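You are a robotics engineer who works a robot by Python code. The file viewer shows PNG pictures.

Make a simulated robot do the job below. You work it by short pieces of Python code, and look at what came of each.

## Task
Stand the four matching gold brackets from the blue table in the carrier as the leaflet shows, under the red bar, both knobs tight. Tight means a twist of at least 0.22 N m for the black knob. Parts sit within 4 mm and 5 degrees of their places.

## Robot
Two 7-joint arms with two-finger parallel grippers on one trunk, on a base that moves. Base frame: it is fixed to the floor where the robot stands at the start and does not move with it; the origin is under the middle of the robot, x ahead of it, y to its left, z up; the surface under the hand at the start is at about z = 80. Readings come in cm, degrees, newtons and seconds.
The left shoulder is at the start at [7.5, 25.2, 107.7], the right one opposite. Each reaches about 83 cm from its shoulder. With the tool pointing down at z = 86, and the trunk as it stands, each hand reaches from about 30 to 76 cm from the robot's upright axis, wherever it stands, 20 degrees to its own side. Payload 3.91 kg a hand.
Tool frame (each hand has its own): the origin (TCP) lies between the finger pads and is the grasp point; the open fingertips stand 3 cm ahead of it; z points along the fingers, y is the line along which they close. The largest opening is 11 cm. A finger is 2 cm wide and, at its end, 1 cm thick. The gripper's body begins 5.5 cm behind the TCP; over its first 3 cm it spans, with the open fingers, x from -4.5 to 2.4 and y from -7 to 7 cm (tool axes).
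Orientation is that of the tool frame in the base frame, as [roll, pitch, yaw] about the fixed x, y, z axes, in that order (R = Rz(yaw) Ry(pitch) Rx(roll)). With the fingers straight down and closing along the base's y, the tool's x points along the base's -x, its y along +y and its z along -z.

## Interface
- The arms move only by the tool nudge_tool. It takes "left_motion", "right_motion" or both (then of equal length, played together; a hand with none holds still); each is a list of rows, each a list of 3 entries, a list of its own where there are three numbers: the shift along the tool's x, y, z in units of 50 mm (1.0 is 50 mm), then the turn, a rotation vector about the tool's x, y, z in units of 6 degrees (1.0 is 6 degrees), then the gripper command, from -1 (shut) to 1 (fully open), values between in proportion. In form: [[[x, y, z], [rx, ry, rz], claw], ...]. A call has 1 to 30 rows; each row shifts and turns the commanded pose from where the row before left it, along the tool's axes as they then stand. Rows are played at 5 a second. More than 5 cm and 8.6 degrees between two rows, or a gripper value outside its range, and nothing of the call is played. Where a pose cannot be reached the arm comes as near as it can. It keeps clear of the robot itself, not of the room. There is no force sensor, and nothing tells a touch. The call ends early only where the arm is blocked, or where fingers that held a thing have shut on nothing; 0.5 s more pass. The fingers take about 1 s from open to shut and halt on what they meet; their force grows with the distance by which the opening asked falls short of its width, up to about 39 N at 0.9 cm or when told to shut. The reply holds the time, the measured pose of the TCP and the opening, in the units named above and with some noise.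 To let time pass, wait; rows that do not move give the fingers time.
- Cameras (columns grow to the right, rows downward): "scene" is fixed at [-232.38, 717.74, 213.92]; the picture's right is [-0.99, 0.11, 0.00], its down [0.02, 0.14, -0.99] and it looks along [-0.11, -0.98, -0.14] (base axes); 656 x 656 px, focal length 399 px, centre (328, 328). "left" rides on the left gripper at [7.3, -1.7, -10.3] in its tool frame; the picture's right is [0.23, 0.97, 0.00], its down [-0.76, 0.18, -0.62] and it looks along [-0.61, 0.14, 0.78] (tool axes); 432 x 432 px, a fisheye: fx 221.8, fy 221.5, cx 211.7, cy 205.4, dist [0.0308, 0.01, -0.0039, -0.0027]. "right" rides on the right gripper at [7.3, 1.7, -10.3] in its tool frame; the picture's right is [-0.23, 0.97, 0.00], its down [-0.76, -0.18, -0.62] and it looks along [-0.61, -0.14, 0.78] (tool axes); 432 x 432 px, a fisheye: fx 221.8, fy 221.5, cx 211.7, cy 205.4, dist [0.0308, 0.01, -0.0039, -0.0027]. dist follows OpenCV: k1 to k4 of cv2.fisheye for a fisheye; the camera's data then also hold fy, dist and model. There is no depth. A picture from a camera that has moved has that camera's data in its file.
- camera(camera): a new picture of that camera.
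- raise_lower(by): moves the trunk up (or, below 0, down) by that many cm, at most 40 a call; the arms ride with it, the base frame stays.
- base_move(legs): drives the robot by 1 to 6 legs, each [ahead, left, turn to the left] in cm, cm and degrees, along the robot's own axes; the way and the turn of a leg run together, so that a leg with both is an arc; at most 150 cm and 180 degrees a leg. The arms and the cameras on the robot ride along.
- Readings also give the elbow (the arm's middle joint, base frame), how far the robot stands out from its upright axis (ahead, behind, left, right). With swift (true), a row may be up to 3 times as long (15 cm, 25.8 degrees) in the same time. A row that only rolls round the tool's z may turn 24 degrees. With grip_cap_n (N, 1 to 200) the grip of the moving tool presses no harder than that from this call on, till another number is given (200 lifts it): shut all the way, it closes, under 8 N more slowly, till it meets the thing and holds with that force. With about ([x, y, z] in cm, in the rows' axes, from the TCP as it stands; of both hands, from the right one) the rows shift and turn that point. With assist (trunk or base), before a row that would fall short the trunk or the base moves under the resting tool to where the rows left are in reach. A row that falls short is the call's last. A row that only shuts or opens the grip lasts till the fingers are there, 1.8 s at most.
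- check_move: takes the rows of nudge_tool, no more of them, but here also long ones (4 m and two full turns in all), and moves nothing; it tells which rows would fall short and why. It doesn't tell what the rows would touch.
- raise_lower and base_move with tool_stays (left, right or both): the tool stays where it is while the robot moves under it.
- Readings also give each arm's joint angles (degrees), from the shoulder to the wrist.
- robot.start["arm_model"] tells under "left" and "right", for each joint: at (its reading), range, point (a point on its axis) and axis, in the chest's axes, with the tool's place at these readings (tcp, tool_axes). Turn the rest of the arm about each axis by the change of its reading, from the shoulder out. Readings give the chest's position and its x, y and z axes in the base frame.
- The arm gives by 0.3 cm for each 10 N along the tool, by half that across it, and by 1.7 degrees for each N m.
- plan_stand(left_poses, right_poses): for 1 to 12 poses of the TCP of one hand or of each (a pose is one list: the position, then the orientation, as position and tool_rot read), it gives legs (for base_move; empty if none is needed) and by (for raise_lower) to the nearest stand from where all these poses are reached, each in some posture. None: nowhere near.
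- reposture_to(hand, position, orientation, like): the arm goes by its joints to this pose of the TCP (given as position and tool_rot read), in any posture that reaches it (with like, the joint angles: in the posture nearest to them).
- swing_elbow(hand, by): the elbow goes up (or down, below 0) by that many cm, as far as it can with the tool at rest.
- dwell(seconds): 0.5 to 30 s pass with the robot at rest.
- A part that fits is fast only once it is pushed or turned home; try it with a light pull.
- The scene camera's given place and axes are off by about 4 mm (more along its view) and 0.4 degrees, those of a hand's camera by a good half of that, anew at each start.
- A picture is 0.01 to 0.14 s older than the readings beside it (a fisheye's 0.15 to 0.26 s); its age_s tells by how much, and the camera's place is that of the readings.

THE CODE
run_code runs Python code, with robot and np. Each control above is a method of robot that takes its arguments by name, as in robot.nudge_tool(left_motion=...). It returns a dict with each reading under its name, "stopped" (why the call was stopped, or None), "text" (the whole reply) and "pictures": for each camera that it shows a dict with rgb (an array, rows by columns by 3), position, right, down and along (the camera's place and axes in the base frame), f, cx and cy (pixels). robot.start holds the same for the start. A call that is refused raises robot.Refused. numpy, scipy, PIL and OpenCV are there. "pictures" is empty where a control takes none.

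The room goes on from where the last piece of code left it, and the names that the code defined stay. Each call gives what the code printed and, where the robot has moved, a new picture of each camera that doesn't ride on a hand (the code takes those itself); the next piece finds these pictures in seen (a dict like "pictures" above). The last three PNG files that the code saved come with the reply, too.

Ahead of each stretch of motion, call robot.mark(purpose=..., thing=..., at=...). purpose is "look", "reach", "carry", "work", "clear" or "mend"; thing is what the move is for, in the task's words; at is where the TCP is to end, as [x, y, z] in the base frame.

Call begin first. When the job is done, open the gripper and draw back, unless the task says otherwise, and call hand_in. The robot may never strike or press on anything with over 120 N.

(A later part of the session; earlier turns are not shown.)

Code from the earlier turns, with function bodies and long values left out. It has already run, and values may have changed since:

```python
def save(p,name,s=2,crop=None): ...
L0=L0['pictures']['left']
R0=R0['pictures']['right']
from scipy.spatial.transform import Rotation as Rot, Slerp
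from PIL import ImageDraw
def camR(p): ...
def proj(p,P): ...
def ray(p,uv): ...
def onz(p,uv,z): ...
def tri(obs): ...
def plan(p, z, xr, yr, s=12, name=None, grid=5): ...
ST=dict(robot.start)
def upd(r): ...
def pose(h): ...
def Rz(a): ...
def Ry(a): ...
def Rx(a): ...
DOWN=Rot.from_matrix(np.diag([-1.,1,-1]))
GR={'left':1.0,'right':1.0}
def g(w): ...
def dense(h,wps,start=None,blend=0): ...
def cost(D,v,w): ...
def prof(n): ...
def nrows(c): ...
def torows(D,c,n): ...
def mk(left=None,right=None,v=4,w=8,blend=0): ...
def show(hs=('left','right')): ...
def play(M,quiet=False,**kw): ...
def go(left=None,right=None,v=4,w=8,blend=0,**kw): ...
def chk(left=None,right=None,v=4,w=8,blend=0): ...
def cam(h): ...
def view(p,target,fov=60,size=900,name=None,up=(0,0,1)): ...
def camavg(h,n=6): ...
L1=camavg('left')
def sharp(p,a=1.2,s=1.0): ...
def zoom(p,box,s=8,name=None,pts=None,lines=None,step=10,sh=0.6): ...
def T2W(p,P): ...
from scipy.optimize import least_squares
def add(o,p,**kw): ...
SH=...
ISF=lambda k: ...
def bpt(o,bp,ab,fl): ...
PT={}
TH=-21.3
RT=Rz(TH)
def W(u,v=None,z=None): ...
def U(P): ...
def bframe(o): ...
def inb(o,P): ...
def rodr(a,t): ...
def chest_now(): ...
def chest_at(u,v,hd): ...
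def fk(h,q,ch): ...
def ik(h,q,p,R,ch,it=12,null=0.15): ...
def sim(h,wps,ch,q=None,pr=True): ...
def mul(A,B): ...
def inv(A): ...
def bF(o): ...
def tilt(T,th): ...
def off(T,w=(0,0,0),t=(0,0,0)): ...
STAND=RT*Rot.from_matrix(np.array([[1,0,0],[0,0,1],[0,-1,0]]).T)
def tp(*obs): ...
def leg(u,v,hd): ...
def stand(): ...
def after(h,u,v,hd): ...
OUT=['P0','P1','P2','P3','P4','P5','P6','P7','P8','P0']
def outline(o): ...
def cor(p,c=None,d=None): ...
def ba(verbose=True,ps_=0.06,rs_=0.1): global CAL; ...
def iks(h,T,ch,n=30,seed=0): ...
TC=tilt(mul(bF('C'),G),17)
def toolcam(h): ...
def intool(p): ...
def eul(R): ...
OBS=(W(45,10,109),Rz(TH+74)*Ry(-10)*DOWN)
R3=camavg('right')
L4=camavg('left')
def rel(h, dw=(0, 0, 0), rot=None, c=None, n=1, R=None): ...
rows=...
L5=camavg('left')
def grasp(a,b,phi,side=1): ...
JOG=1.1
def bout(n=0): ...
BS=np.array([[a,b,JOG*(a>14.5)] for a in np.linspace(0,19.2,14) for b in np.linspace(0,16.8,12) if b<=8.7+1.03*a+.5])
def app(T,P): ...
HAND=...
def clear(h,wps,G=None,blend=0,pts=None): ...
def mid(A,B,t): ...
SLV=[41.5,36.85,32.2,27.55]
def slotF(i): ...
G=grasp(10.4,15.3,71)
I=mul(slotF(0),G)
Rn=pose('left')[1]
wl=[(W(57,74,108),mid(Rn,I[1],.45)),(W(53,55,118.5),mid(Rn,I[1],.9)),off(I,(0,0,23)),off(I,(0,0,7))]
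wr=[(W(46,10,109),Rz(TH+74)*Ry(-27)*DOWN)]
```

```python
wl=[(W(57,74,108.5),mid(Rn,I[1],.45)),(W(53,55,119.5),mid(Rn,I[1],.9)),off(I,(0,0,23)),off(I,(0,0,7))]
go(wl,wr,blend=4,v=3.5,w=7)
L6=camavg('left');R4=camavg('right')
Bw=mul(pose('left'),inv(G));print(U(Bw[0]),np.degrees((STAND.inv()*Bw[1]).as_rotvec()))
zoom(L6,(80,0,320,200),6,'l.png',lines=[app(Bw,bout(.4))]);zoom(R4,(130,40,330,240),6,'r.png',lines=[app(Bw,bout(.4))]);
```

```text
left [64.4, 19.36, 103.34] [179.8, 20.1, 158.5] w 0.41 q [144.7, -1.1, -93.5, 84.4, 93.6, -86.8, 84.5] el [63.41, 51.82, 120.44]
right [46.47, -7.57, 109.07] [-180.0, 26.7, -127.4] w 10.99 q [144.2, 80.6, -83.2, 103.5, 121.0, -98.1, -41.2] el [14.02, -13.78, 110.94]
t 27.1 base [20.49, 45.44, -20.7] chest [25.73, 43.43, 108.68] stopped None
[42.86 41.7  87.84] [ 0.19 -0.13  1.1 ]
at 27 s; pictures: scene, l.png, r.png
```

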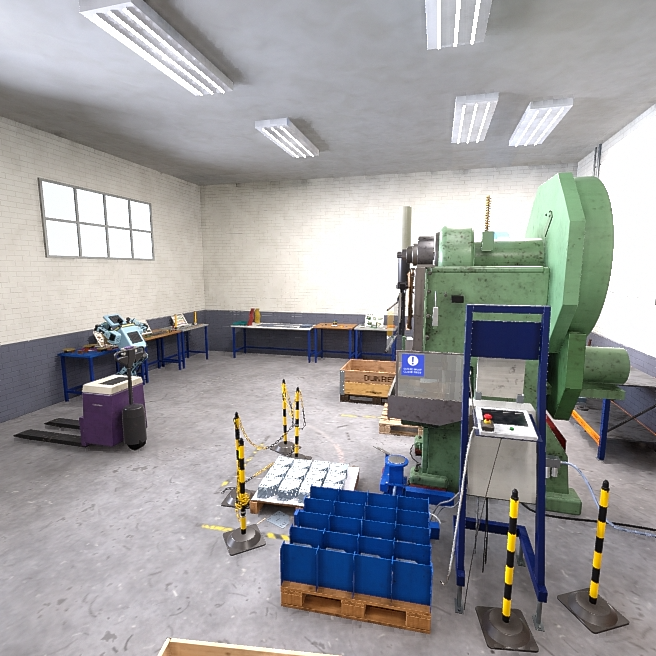

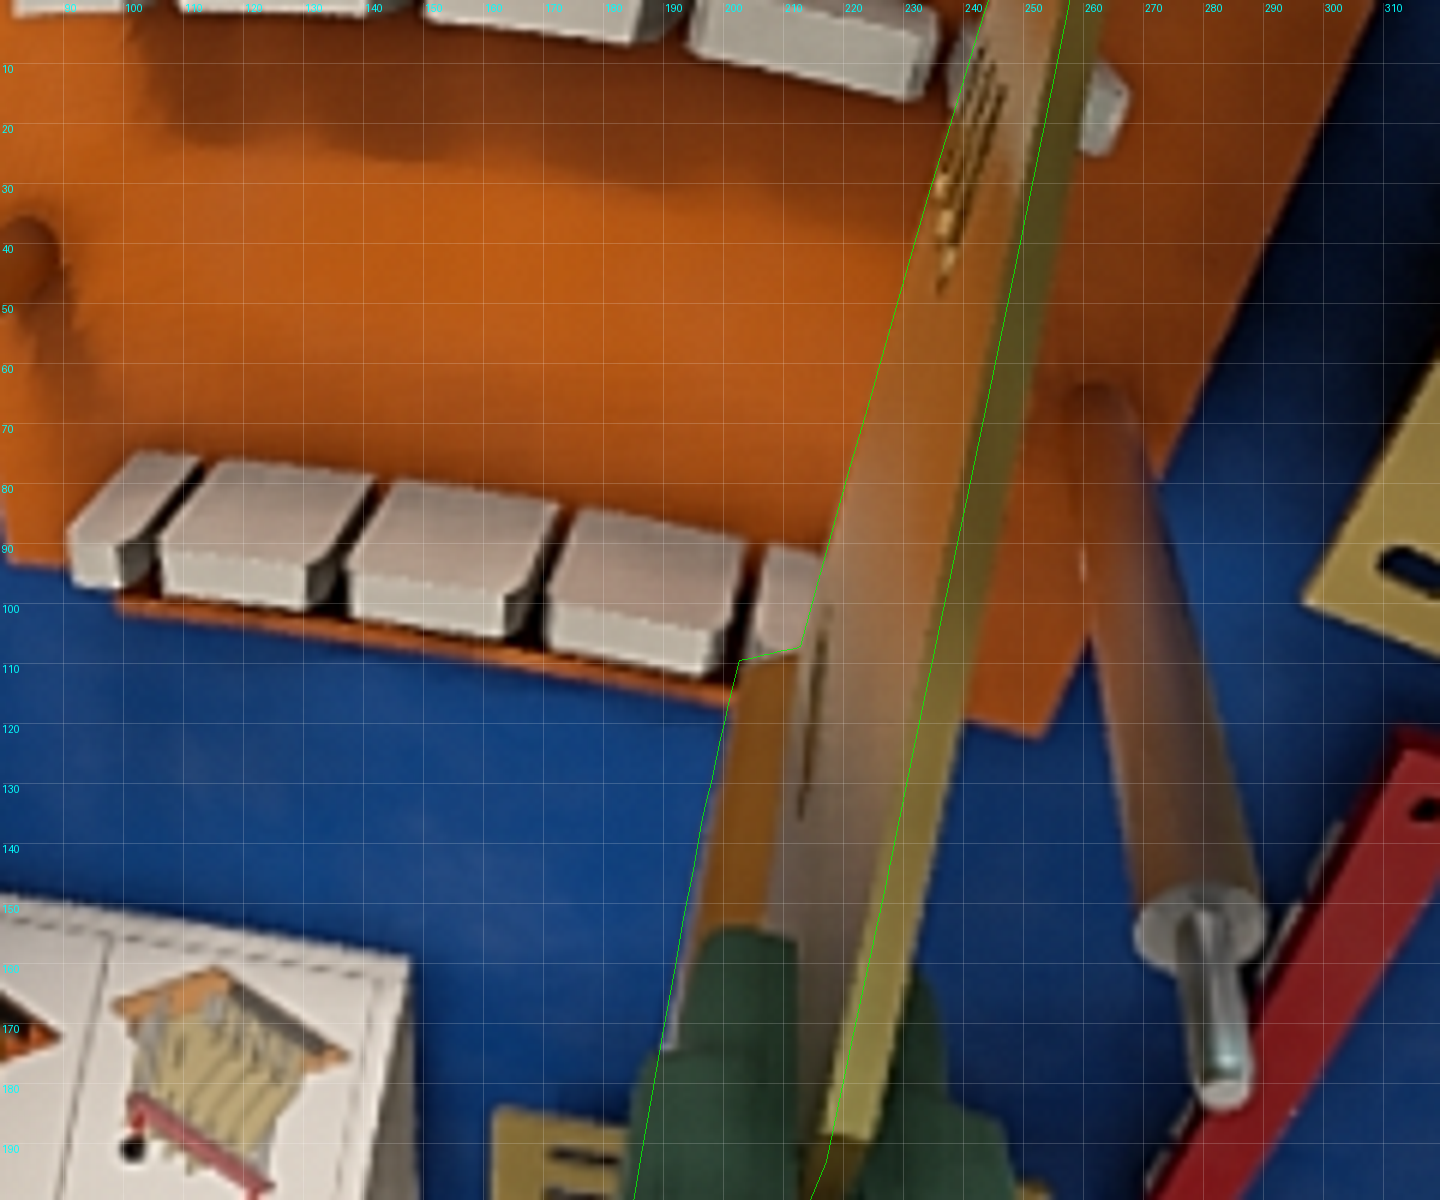

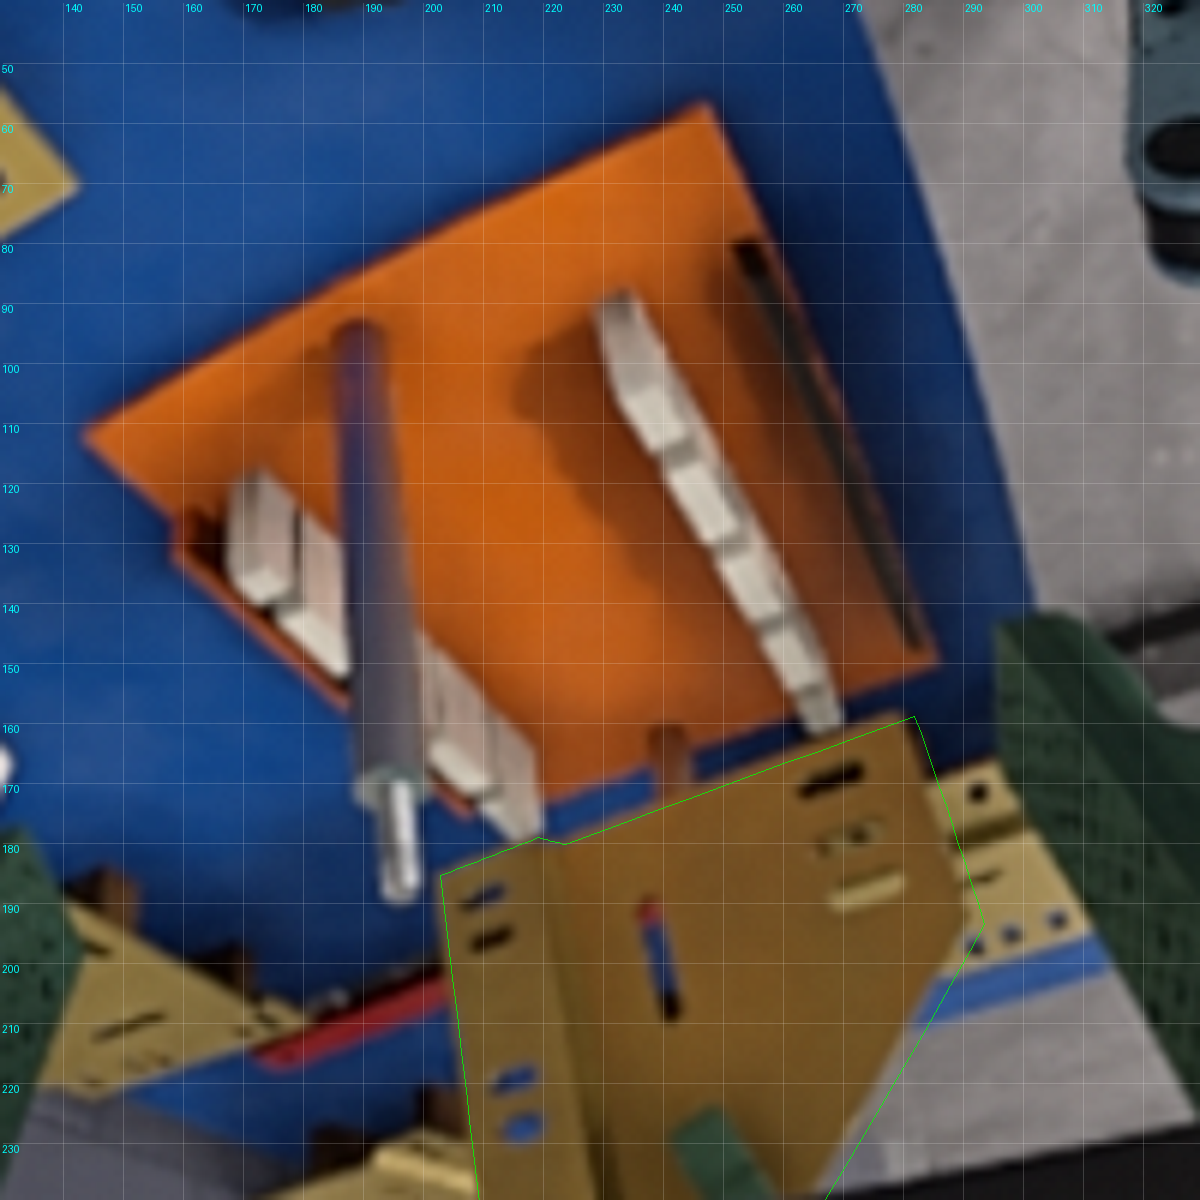

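```python
from scipy.spatial import ConvexHull
from scipy.ndimage import map_coordinates
def prism(A,B):
    A=np.array(A,float);B=np.array(B,float);n=len(A)
    return np.vstack([A,B]),[(i,(i+1)%n) for i in range(n)]+[(n+i,n+(i+1)%n) for i in range(n)]+[(i,n+i) for i in range(n)]
def box(x0,x1,y0,y1,z0,z1):
    s=[(x0,y0),(x1,y0),(x1,y1),(x0,y1)];return prism([(*a,z0) for a in s],[(*a,z1) for a in s])
def cyl(x,y,r,z0,z1,n=10,a0=0):
    t=np.arange(n)*2*np.pi/n+a0;return prism(np.c_[x+r*np.cos(t),y+r*np.sin(t),t*0+z0],np.c_[x+r*np.cos(t),y+r*np.sin(t),t*0+z1])
CP=dict(hd=10.9,hw=14.6,f0=-6.4,f1=-5.2,b0=7.0,b1=8.2,H=4.3,s0=7.0,pit=4.65,ht=.55,hb=.25,jog=1.1,e=10.0,k0=-10.7,k1=-9.8,hk=1.8,w0=9.8,w1=10.6,hwl=2.5,pu=1.5,pv=12.65)
def carrier(c):
    S=[box(-c['hd'],c['hd'],-c['hw'],c['hw'],-.6,0),box(c['k0'],c['k1'],-c['e'],c['e'],0,c['hk']),box(c['w0'],c['w1'],-c['e'],c['e'],0,c['hwl'])]
    H=c['H'];h2=H-.6
    for u0,u1,o in((c['f0'],c['f1'],0),(c['b0'],c['b1'],-c['jog'])):
        s=[c['s0']+o-i*c['pit'] for i in range(4)]
        for i in range(5):
            lb,lt=(c['e'],c['e']-.001) if i==0 else (s[i-1]-c['hb'],s[i-1]-c['ht'])
            rb,rt=(-c['e'],-c['e']+.001) if i==4 else (s[i]+c['hb'],s[i]+c['ht'])
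            pr=[(rb,0),(lb,0),(lb,h2),(lt,H),(rt,H),(rb,h2)]
            V,E=prism([(u0,*a) for a in pr],[(u1,*a) for a in pr]);S.append((V,[e for e in E if e not in((2,8),(5,11))]))
    for s in(1,-1): S+=[(cyl(c['pu'],s*c['pv'],1.15,0,16.6)[0],[]),(cyl(c['pu'],s*c['pv'],.55,16,19.5)[0],[])]
    return S
def bracket(t=.4):
    a1,a2,a3,hb=SH['P1'][0],SH['P2'][0],SH['P3'][0],SH['P4'][1]
    m=[(0,0),(a1,0),(a1,hb),(SH['P7'][0],hb),(0,SH['P8'][1])]
    S=[prism([(*a,0) for a in m],[(*a,t) for a in m]),box(a2,a3,0,hb,JOG,JOG+t)]
    S=[(V,[e for e in E if not(abs(V[e[0],0]-V[e[1],0])<.01 and 14<V[e[0],0]<15.5)]) for V,E in S]
    j=[(a1,0),(a2,JOG),(a2,JOG+t),(a2-.3,JOG+t),(a1-.3,t)];S.append((prism([(a,0,n) for a,n in j],[(a,hb,n) for a,n in j])[0],[]))
    return S
def put(T,S,edges=True): return [(app(T,V),E if edges else []) for V,E in S]
def gripper(T,w):
    S=[box(-4.5,2.6,-7.5,7.5,-16,-5.4)]
    for s in(1,-1): S+=[box(-1.15,1.15,s*(w/2-.1),s*(w/2+1.25),-5.5,3.15),box(-1.15,1.15,s*w/2,s*(w/2+1.9),-5.5,.6)]
    return put(T,S,False)
def visible(c,X,S):
    ok=np.ones(len(X),bool);D=X-c
    for V,E in S:
        eq=ConvexHull(V).equations;n=eq[:,:3];d=eq[:,3]+0.02
        den=D@n.T;num=-(n@c+d)[None]
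        with np.errstate(divide='ignore',invalid='ignore'): t=num/den
        t0=np.where(den<0,t,-1e9).max(1);t1=np.where(den>0,t,1e9).min(1)
        ok&=~((np.maximum(t0,0)<np.minimum(t1,1)))
    return ok
def segs(S): return np.array([[V[a],V[b]] for V,E in S for a,b in E])
def match(p,S,rad,minlen=.9,thr=7):
    Sg=segs(S);L=np.linalg.norm(Sg[:,1]-Sg[:,0],axis=1);ii=[];tt=[]
    for i,l in enumerate(L):
        if l>=minlen: n=max(2,int(l/.45));ii+=[i]*n;tt+=list(np.linspace(.25/l,1-.25/l,n))
    ii=np.array(ii);tt=np.array(tt);D=Sg[ii,1]-Sg[ii,0];X=Sg[ii,0]+D*tt[:,None]
    uv=proj(p,X);tg=proj(p,X+.05*D/L[ii,None])-uv;tg/=np.linalg.norm(tg,axis=1,keepdims=True)+1e-9;nn=np.c_[-tg[:,1],tg[:,0]]
    ok=visible(p['position'],X,S)&(uv.min(1)>2)&(uv.max(1)<429)&(np.hypot(uv[:,0]-211.7,uv[:,1]-205.4)<250)
    s=np.arange(-rad,rad+.01,.125);im=p['rgb'].astype(float)
    def smp(o):
        Q=uv[:,None]+nn[:,None]*(s+o)[None,:,None]
        return sum(np.stack([map_coordinates(im[...,k],[Q[...,1]+j*tg[:,1:],Q[...,0]+j*tg[:,:1]],order=1,mode='nearest') for k in range(3)],-1) for j in(-1,0,1))/3
    Gd=np.linalg.norm(smp(.4)+smp(.8)-smp(-.4)-smp(-.8),axis=-1)/2
    pk=(Gd[:,1:-1]>=Gd[:,2:])&(Gd[:,1:-1]>=Gd[:,:-2]);sc=np.where(pk,Gd[:,1:-1]*np.exp(-.5*(s[1:-1]/(.6*rad))**2),0);k=sc.argmax(1)+1
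    gm=Gd[np.arange(len(k)),k];ok&=(sc.max(1)>0)&(gm>thr)
    return ii[ok],tt[ok],(uv+nn*s[k][:,None])[ok],nn[ok],np.sqrt(np.clip(gm[ok]/50,0,1))
def efit(build,x0,sig,rads=(3,2,1.5,1.2),extra=None):
    # build(x) -> list of (camera, solids)
    x0=np.array(x0,float);x=x0.copy();sig=np.array(sig,float)
    for rad in rads:
        M=[match(p,S,rad) for p,S in build(x)]
        def res(x):
            r=[]
            for (p,S),(ii,tt,uv,nn,w) in zip(build(x),M):
                Sg=segs(S);X=Sg[ii,0]+(Sg[ii,1]-Sg[ii,0])*tt[:,None];r.append(((proj(p,X)-uv)*nn).sum(1)*w/.5)
            r=np.concatenate(r);r=np.sign(r)*np.sqrt(np.log1p(r*r))*.6
            return np.r_[r,(x-x0)/sig,extra(x) if extra else []]
        s=least_squares(res,x,max_nfev=8,x_scale=sig);x=s.x
    print('n',[len(m[0]) for m in M],'cost/n %.3f'%(s.cost/sum(len(m[0]) for m in M)))
    return x,np.sqrt(np.diag(np.linalg.inv(s.jac.T@s.jac)))
def draw(p,S,box_,s,name=None,step=20):
    Sg=segs(S);X=np.concatenate([np.linspace(a,b,max(2,int(np.linalg.norm(b-a)/.15))) for a,b in Sg]);X=X[visible(p['position'],X,S)]
    im=zoom(p,box_,s,step=step);d=ImageDraw.Draw(im)
    for u,v in (proj(p,X)-box_[:2]+.5)*s: d.rectangle([u-.5,v-.5,u+.5,v+.5],fill=(0,255,0))
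    if name: im.save(name)
    return im
def shift(p,d):
    M=camR(p);q=dict(p);q['position']=p['position']+M@d[:3];M=M@Rot.from_rotvec(np.radians(d[3:])).as_matrix();q['right'],q['down'],q['along']=M.T;return q
def cF(x): return W(x[:3]),Rz(TH+x[3])
for p,w in((L0,11),(L1,11),(R0,11),(R3,11),(R4,11),(L6,.4)): p['w']=w
ks=list(CP);views=[L0,L1,R0,R3,R4,L6];sig6=[.15]*3+[.2]*3
def bld(x):
    C=carrier(dict(zip(ks,x[4+36:]))) if len(x)>40 else carrier(CP);S=put(cF(x),C)
    return [(shift(p,x[4+6*i:10+6*i]),S+gripper(p['pose'],p['w'])+(put(Bw,bracket(),False) if i>3 else [])) for i,p in enumerate(views)]
import time;t0=time.time()
x,sd=efit(bld,[52.1,34.45,81.0,0]+[0]*36,[1,1,1,1]+sig6*6,(4,3,2));print(x[:4],x[4:].reshape(-1,6),time.time()-t0)
xa=x.copy()
x,sd=efit(bld,np.r_[x,[CP[k] for k in ks]],[1,1,1,1]+[9]*36+[.3]*len(ks),(2.5,2,1.5,1.2),extra=lambda x:x[4:40]/np.array(sig6*6));print(x[:4],x[4:40].reshape(-1,6),{k:round(v,2) for k,v in zip(ks,x[40:].tolist())},time.time()-t0)
B=bld(x);draw(*B[5],(70,0,320,200),6,'l.png');draw(*B[4],(130,40,330,240),6,'r.png');draw(*B[0],(110,140,260,250),8,'l2.png');
```

```text
n [450, 484, 660, 804, 846, 409] cost/n 0.113
[52.41 34.31 80.82 -0.17] [[ 0.04  0.03 -0.01 -0.12  0.05  0.09]
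 [ 0.09  0.02 -0.16 -0.02 -0.25 -0.03]
 [-0.1  -0.01  0.1  -0.24 -0.25 -0.01]
 [-0.14  0.04  0.05 -0.29 -0.17 -0.78]
 [ 0.   -0.09  0.01 -0.21 -0.24 -0.12]
 [ 0.1   0.09 -0.05 -0.5  -0.09 -0.1 ]] 7.82953143119812
n [393, 454, 584, 654, 669, 371] cost/n 0.054
[52.15 34.23 80.85 -0.22] [[ 0.04  0.05 -0.02 -0.02  0.07  0.02]
 [-0.01  0.   -0.11  0.17 -0.19  0.1 ]
 [-0.09 -0.07  0.05 -0.02 -0.24  0.07]
 [-0.08  0.06  0.07 -0.16  0.03 -0.67]
 [ 0.04 -0.09  0.04 -0.07 -0.08  0.13]
 [ 0.05  0.09 -0.02 -0.07 -0.06 -0.08]] {'hd': 10.82, 'hw': 14.56, 'f0': -6.36, 'f1': -5.08, 'b0': 6.94, 'b1': 8.18, 'H': 4.51, 's0': 6.93, 'pit': 4.61, 'ht': 0.51, 'hb': 0.27, 'jog': 1.02, 'e': 10.0, 'k0': -10.9, 'k1': -9.74, 'hk': 1.86, 'w0': 9.65, 'w1': 10.64, 'hwl': 2.18, 'pu': 1.5, 'pv': 12.65} 19.89762306213379
at 27 s; pictures: l.png, r.png, l2.png
```

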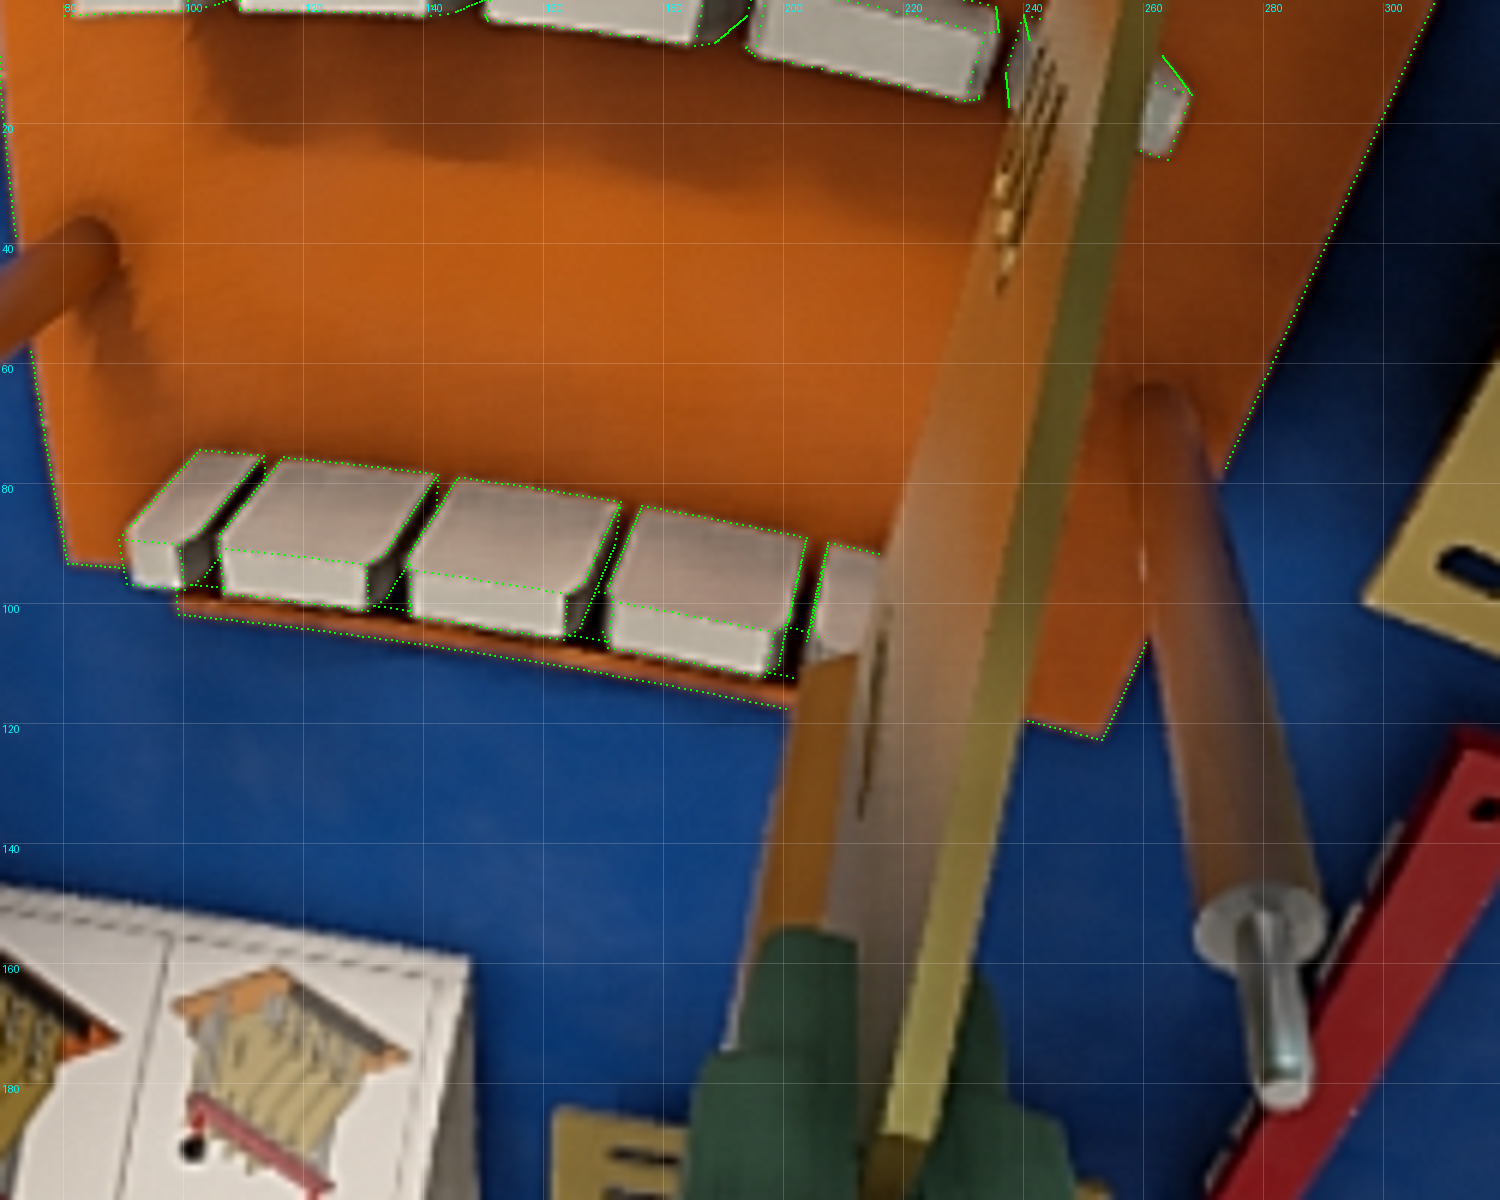

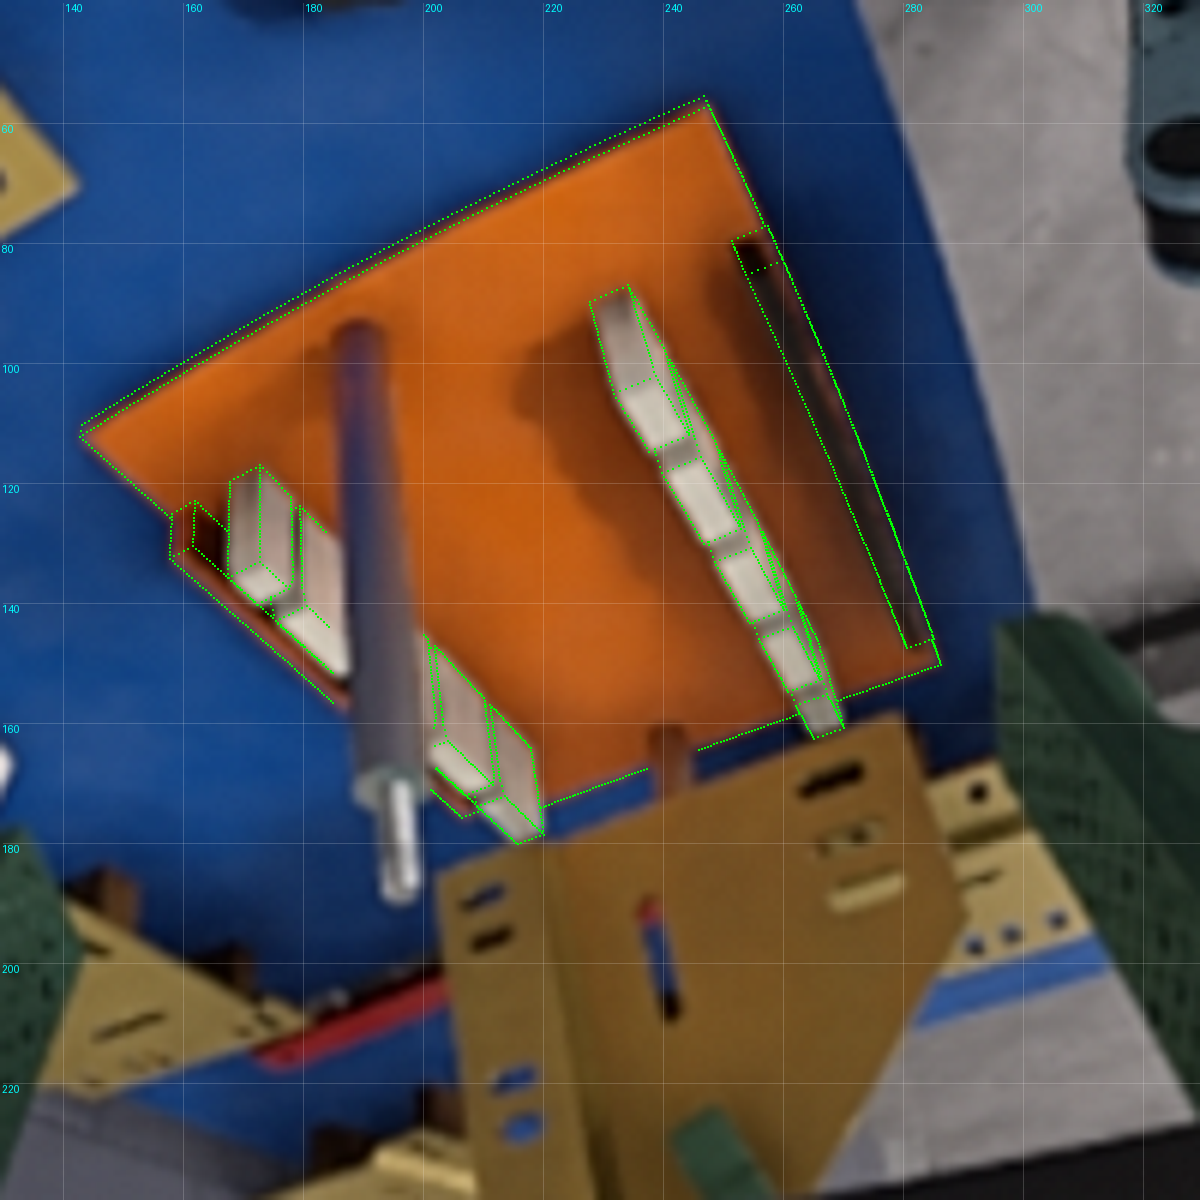

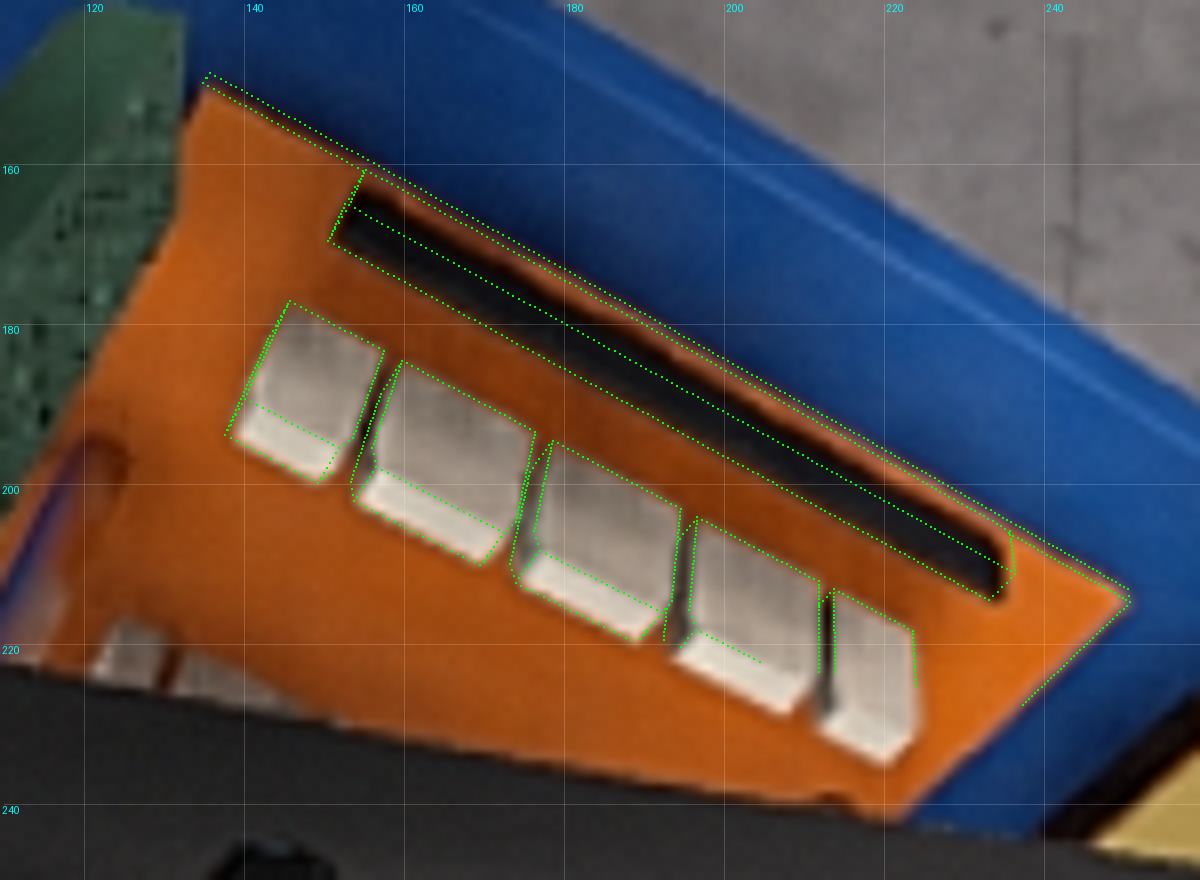

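```python
CP.update(dict(zip(ks,x[40:].tolist())));CP.update(k0=-10.55,k1=-9.72,w0=9.72,w1=10.58,hk=1.95,hwl=2.2)
CX=x[:4].copy()
def gripper(T,w):
    S=[box(-4.5,2.35,-7.5,7.5,-16,-5.5)]
    for s in(1,-1): S+=[box(-1.15,1.15,s*(w/2-.1),s*(w/2+1.25),-5.5,3.15),box(-1.15,1.15,s*w/2,s*(w/2+1.9),-5.5,.6)]
    return put(T,S,False)
LB=19.15
def slotF(i,cx=None):
    C=cF(CX if cx is None else cx);return app(C,[-LB/2,CP['s0']-i*CP['pit']+.2,0]),C[1]*RT.inv()*STAND
CTR=np.array([LB/2,0,.2])
def bump(T,d): # shift of the bottom edge's middle and turn about it, table axes
    c=app(T,CTR);R=Rot.from_rotvec(W(np.radians(d[3:])))*T[1];return c+W(d[:3])-R.apply(CTR),R
def delta(T,T0): return np.r_[U(app(T,CTR)-app(T0,CTR)),np.degrees(U((T[1]*T0[1].inv()).as_rotvec()))]
PLACED=[]
def fitins(views,B0,slot,rads=(4,2.5,1.5,1.2),csig=(.3,.3,.2,.5)):
    hands=[s for h in('left','right') for s in gripper(pose(h),ST[h+'_grip_width'])]
    def bld(x):
        S=put(cF(x),carrier(CP))+put(bump(B0,x[4:10]),bracket())+hands
        for i in PLACED: S+=put(slotF(i,x),bracket(),False)
        return [(shift(p,x[10+6*i:16+6*i]),S) for i,p in enumerate(views)]
    x,sd=efit(bld,np.r_[CX,np.zeros(6+6*len(views))],list(csig)+[.6,.15,.5,.5,2,.6]+[.1,.1,.1,.15,.15,.15]*len(views),rads)
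    B=bump(B0,x[4:10]);print('carrier',x[:4],'bracket corr',x[4:10],'cams',x[10:]);print('bracket - slot',delta(B,slotF(slot,x)))
    return x,B,bld(x)
x,Bf,V=fitins([L6,R4],Bw,0)
draw(*V[0],(150,0,300,210),6,'l.png');draw(*V[1],(170,110,310,240),9,'r.png');
```

```text
n [461, 874] cost/n 0.045
carrier [52.15 34.17 80.85 -0.1 ] bracket corr [ 0.5   0.07 -0.52  0.09 -0.71  0.25] cams [-0.    0.07 -0.02 -0.05  0.   -0.16  0.   -0.07 -0.02 -0.03 -0.06  0.06]
bracket - slot [ 0.78  0.45  6.66  0.28 -1.81  0.21]
at 27 s; pictures: l.png, r.png
```

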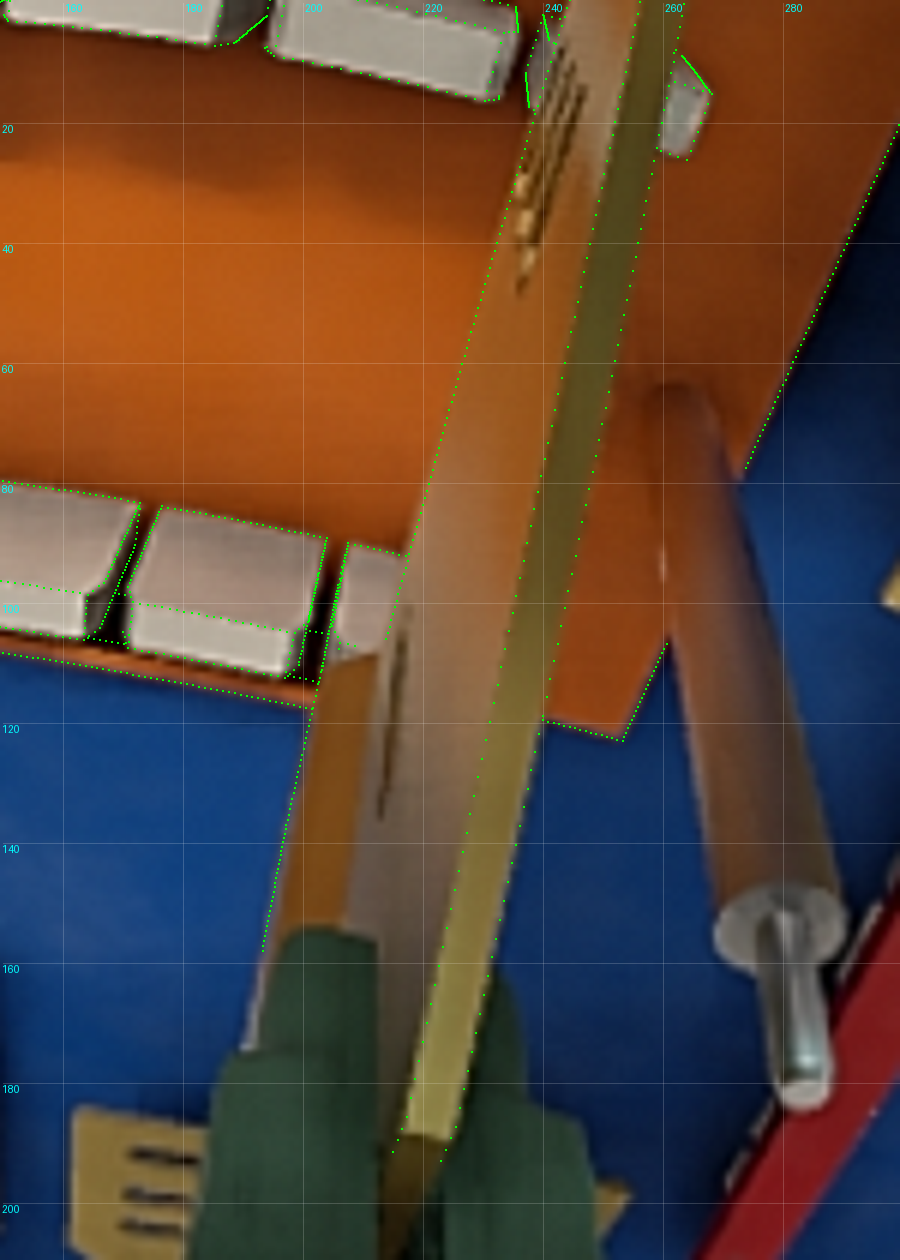

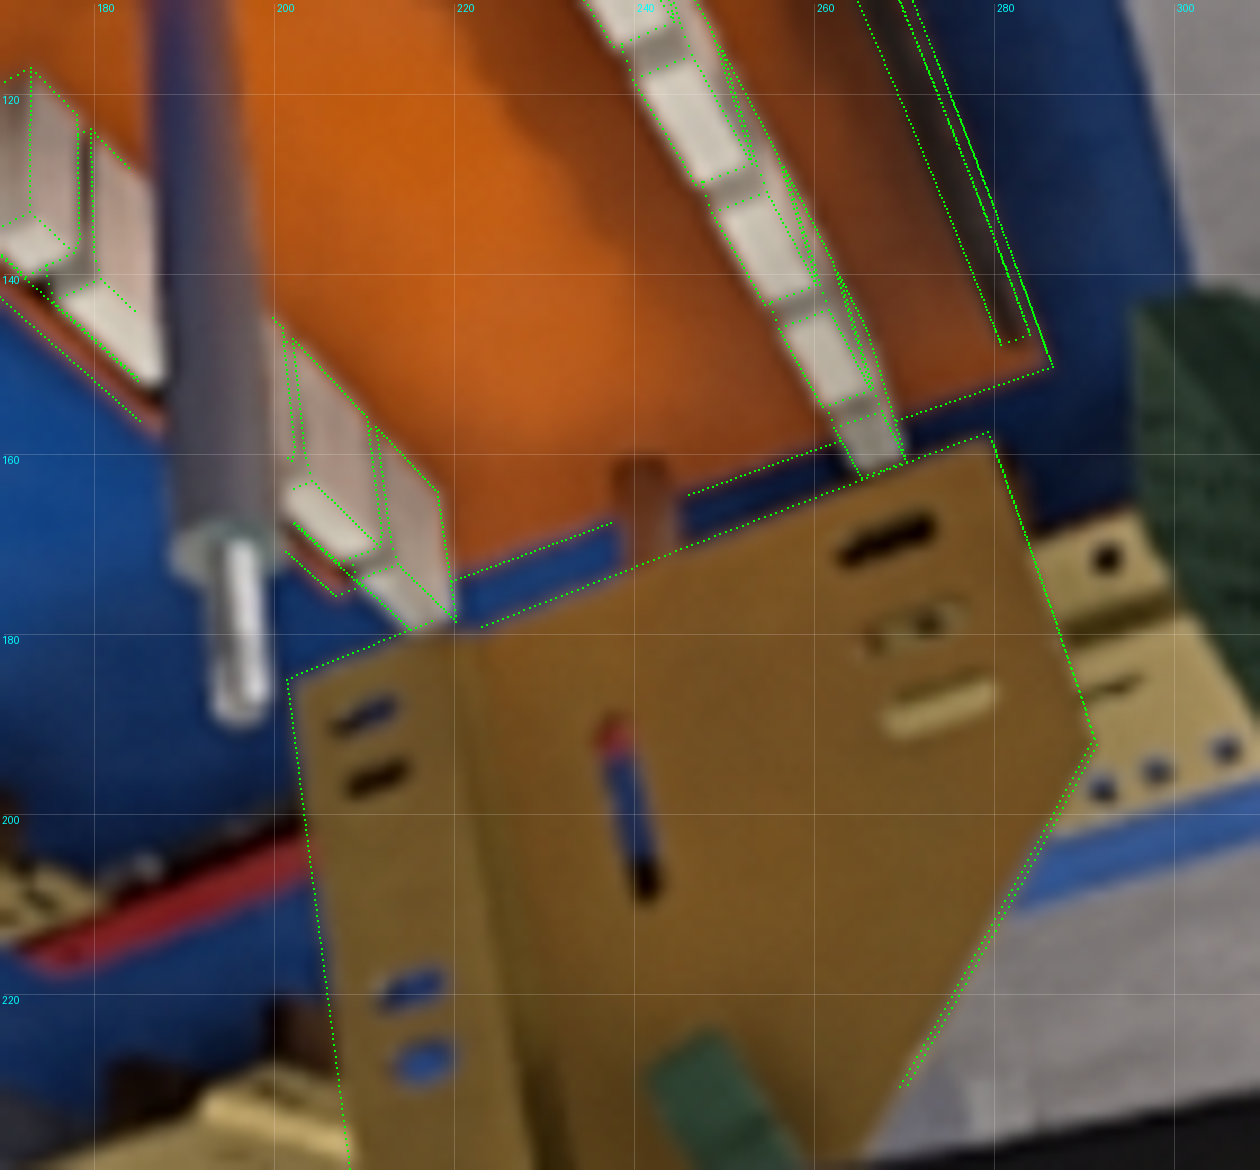

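```python
for k in SH: SH[k]=np.array(SH[k])*(19.05/19.2)
LB=19.05;CTR=np.array([LB/2,0,.2]);JOG=1.02
CX=x[:4].copy()
def held(h,Bf): return mul(inv(Bf),pose(h))
G=held('left',Bf);I=mul(slotF(0),G)
go([off(I,(0,0,5.4)),off(I,(0,0,2.8))],v=.8,w=1.5)
L7=camavg('left');R5=camavg('right')
x,Bf,V=fitins([L7,R5],mul(pose('left'),inv(G)),0)
draw(*V[0],(150,0,300,210),5,'l.png');draw(*V[1],(170,110,310,240),9,'r.png');
```

```text
left [64.05, 19.05, 99.48] [-179.9, 18.0, 158.5] w 0.41 q [140.8, -1.6, -95.0, 85.0, 91.9, -84.9, 85.7] el [64.13, 51.5, 118.45]
t 28.6 base [20.49, 45.44, -20.7] chest [25.73, 43.43, 108.67] stopped None
n [490, 817] cost/n 0.048
carrier [52.17 34.21 80.81 -0.15] bracket corr [ 0.13  0.03  0.3  -0.1   0.16 -0.16] cams [-0.05  0.06 -0.07 -0.1  -0.01 -0.11  0.   -0.07  0.07 -0.   -0.05  0.02]
bracket - slot [ 0.03 -0.05  3.15 -0.1   0.45  0.01]
at 29 s; pictures: scene, l.png, r.png
```

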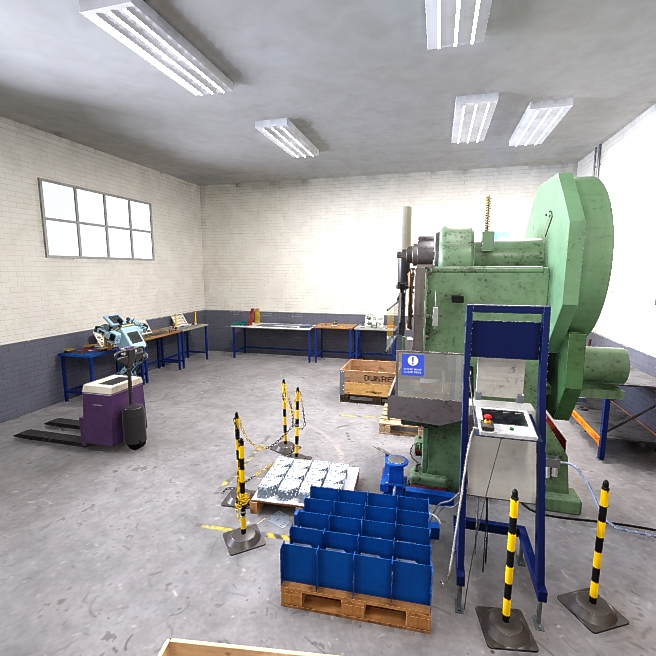

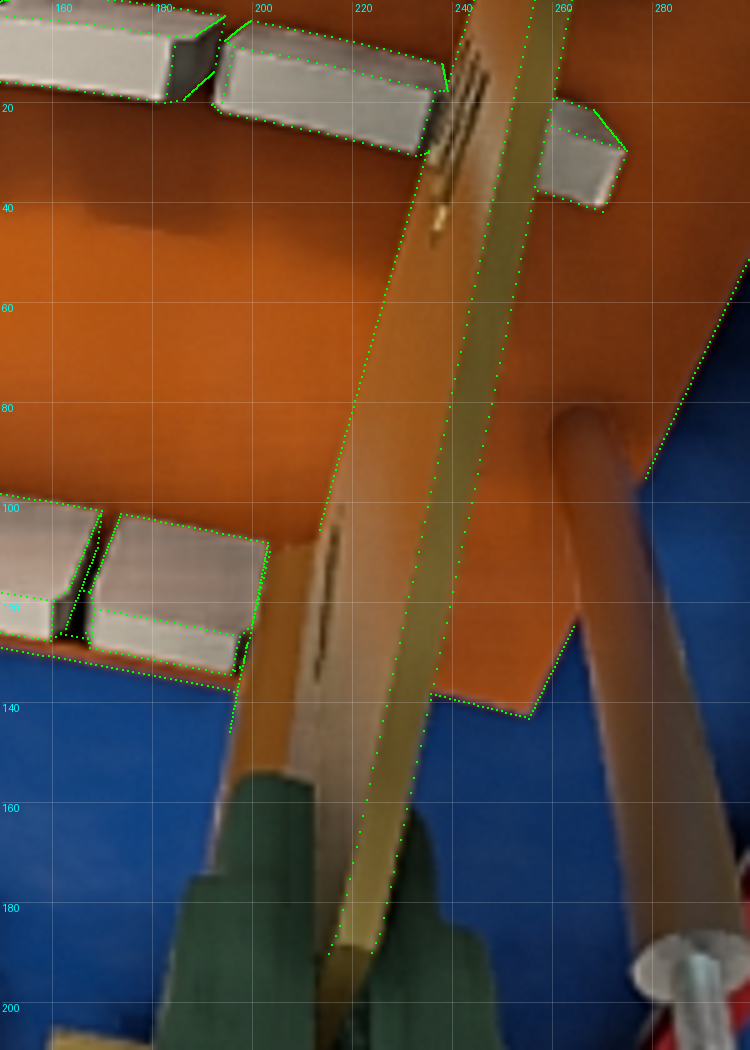

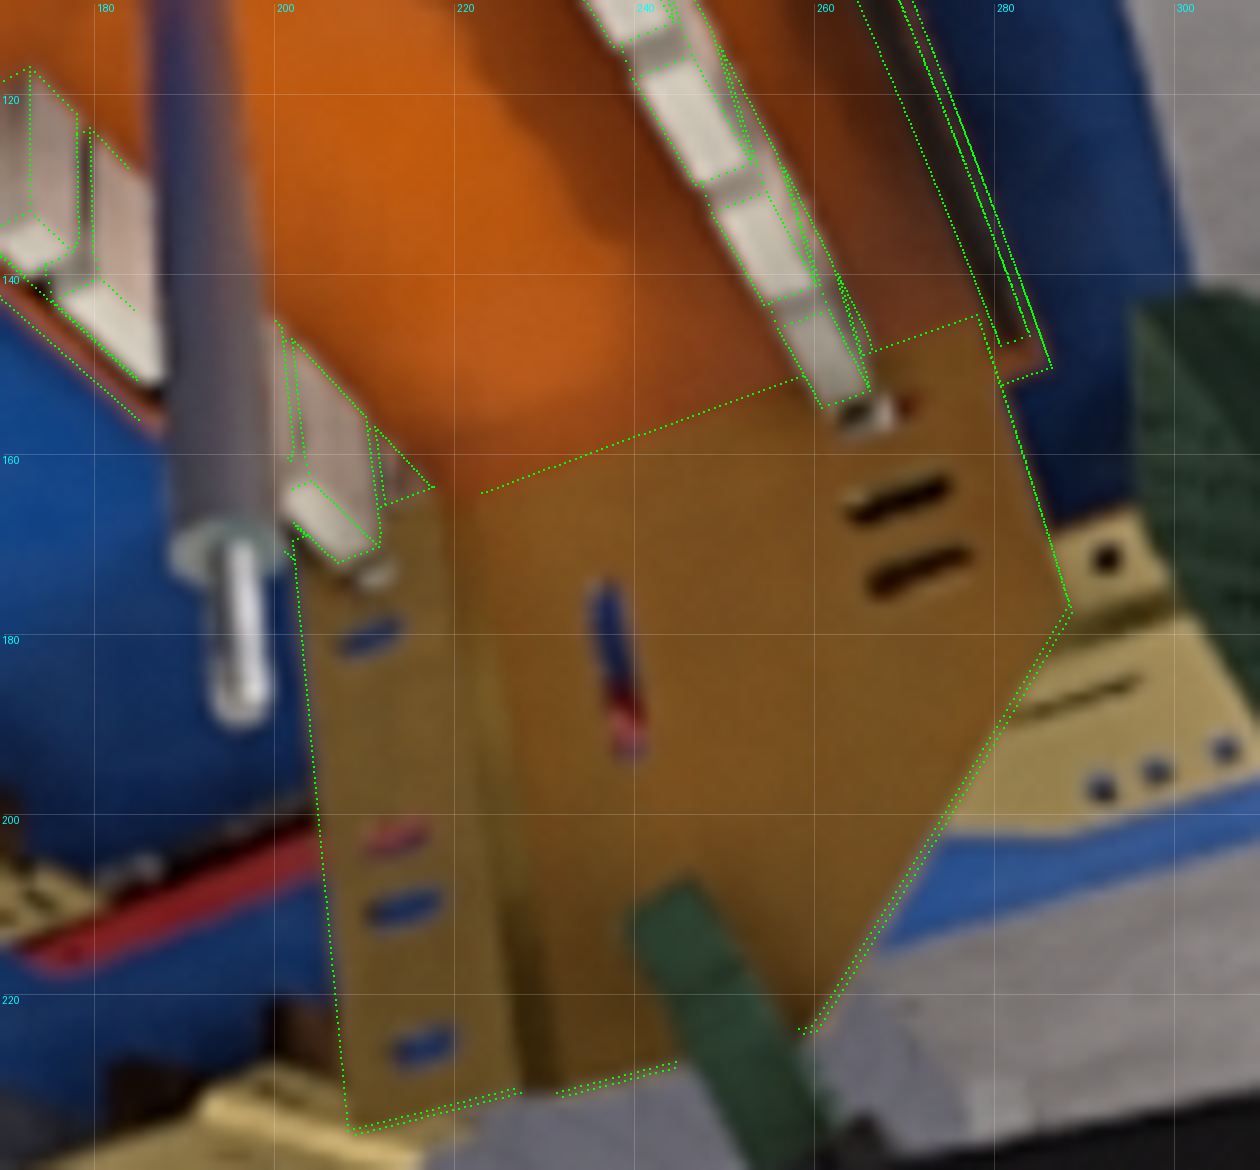

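```python
G=held('left',Bf);p0=pose('left')[0]
play({'left_motion':rel('left',(0,0,-3.05),n=5)});print(U(pose('left')[0]-p0))
L8=camavg('left');R6=camavg('right')
x,Bf,V=fitins([L8,R6],mul(pose('left'),inv(G)),0)
draw(*V[0],(150,0,330,260),4,'l.png');draw(*V[1],(170,110,310,240),9,'r.png');
```

```text
left [64.02, 18.93, 96.49] [179.8, 17.9, 158.5] w 0.41 q [139.0, -1.8, -97.8, 86.5, 90.1, -82.2, 87.6] el [64.57, 51.43, 117.25]
t 30.0 base [20.49, 45.45, -20.7] chest [25.73, 43.46, 108.69] stopped None
[ 0.02 -0.12 -2.99]
n [528, 773] cost/n 0.050
carrier [52.21 34.2  80.9  -0.15] bracket corr [-0.12  0.02  0.03 -0.13 -0.04 -0.08] cams [-0.04  0.03 -0.04 -0.06  0.01 -0.12 -0.   -0.05  0.05 -0.03 -0.08  0.02]
bracket - slot [-0.14 -0.06  0.1   0.06  0.51  0.02]
at 30 s; pictures: scene, l.png, r.png
```

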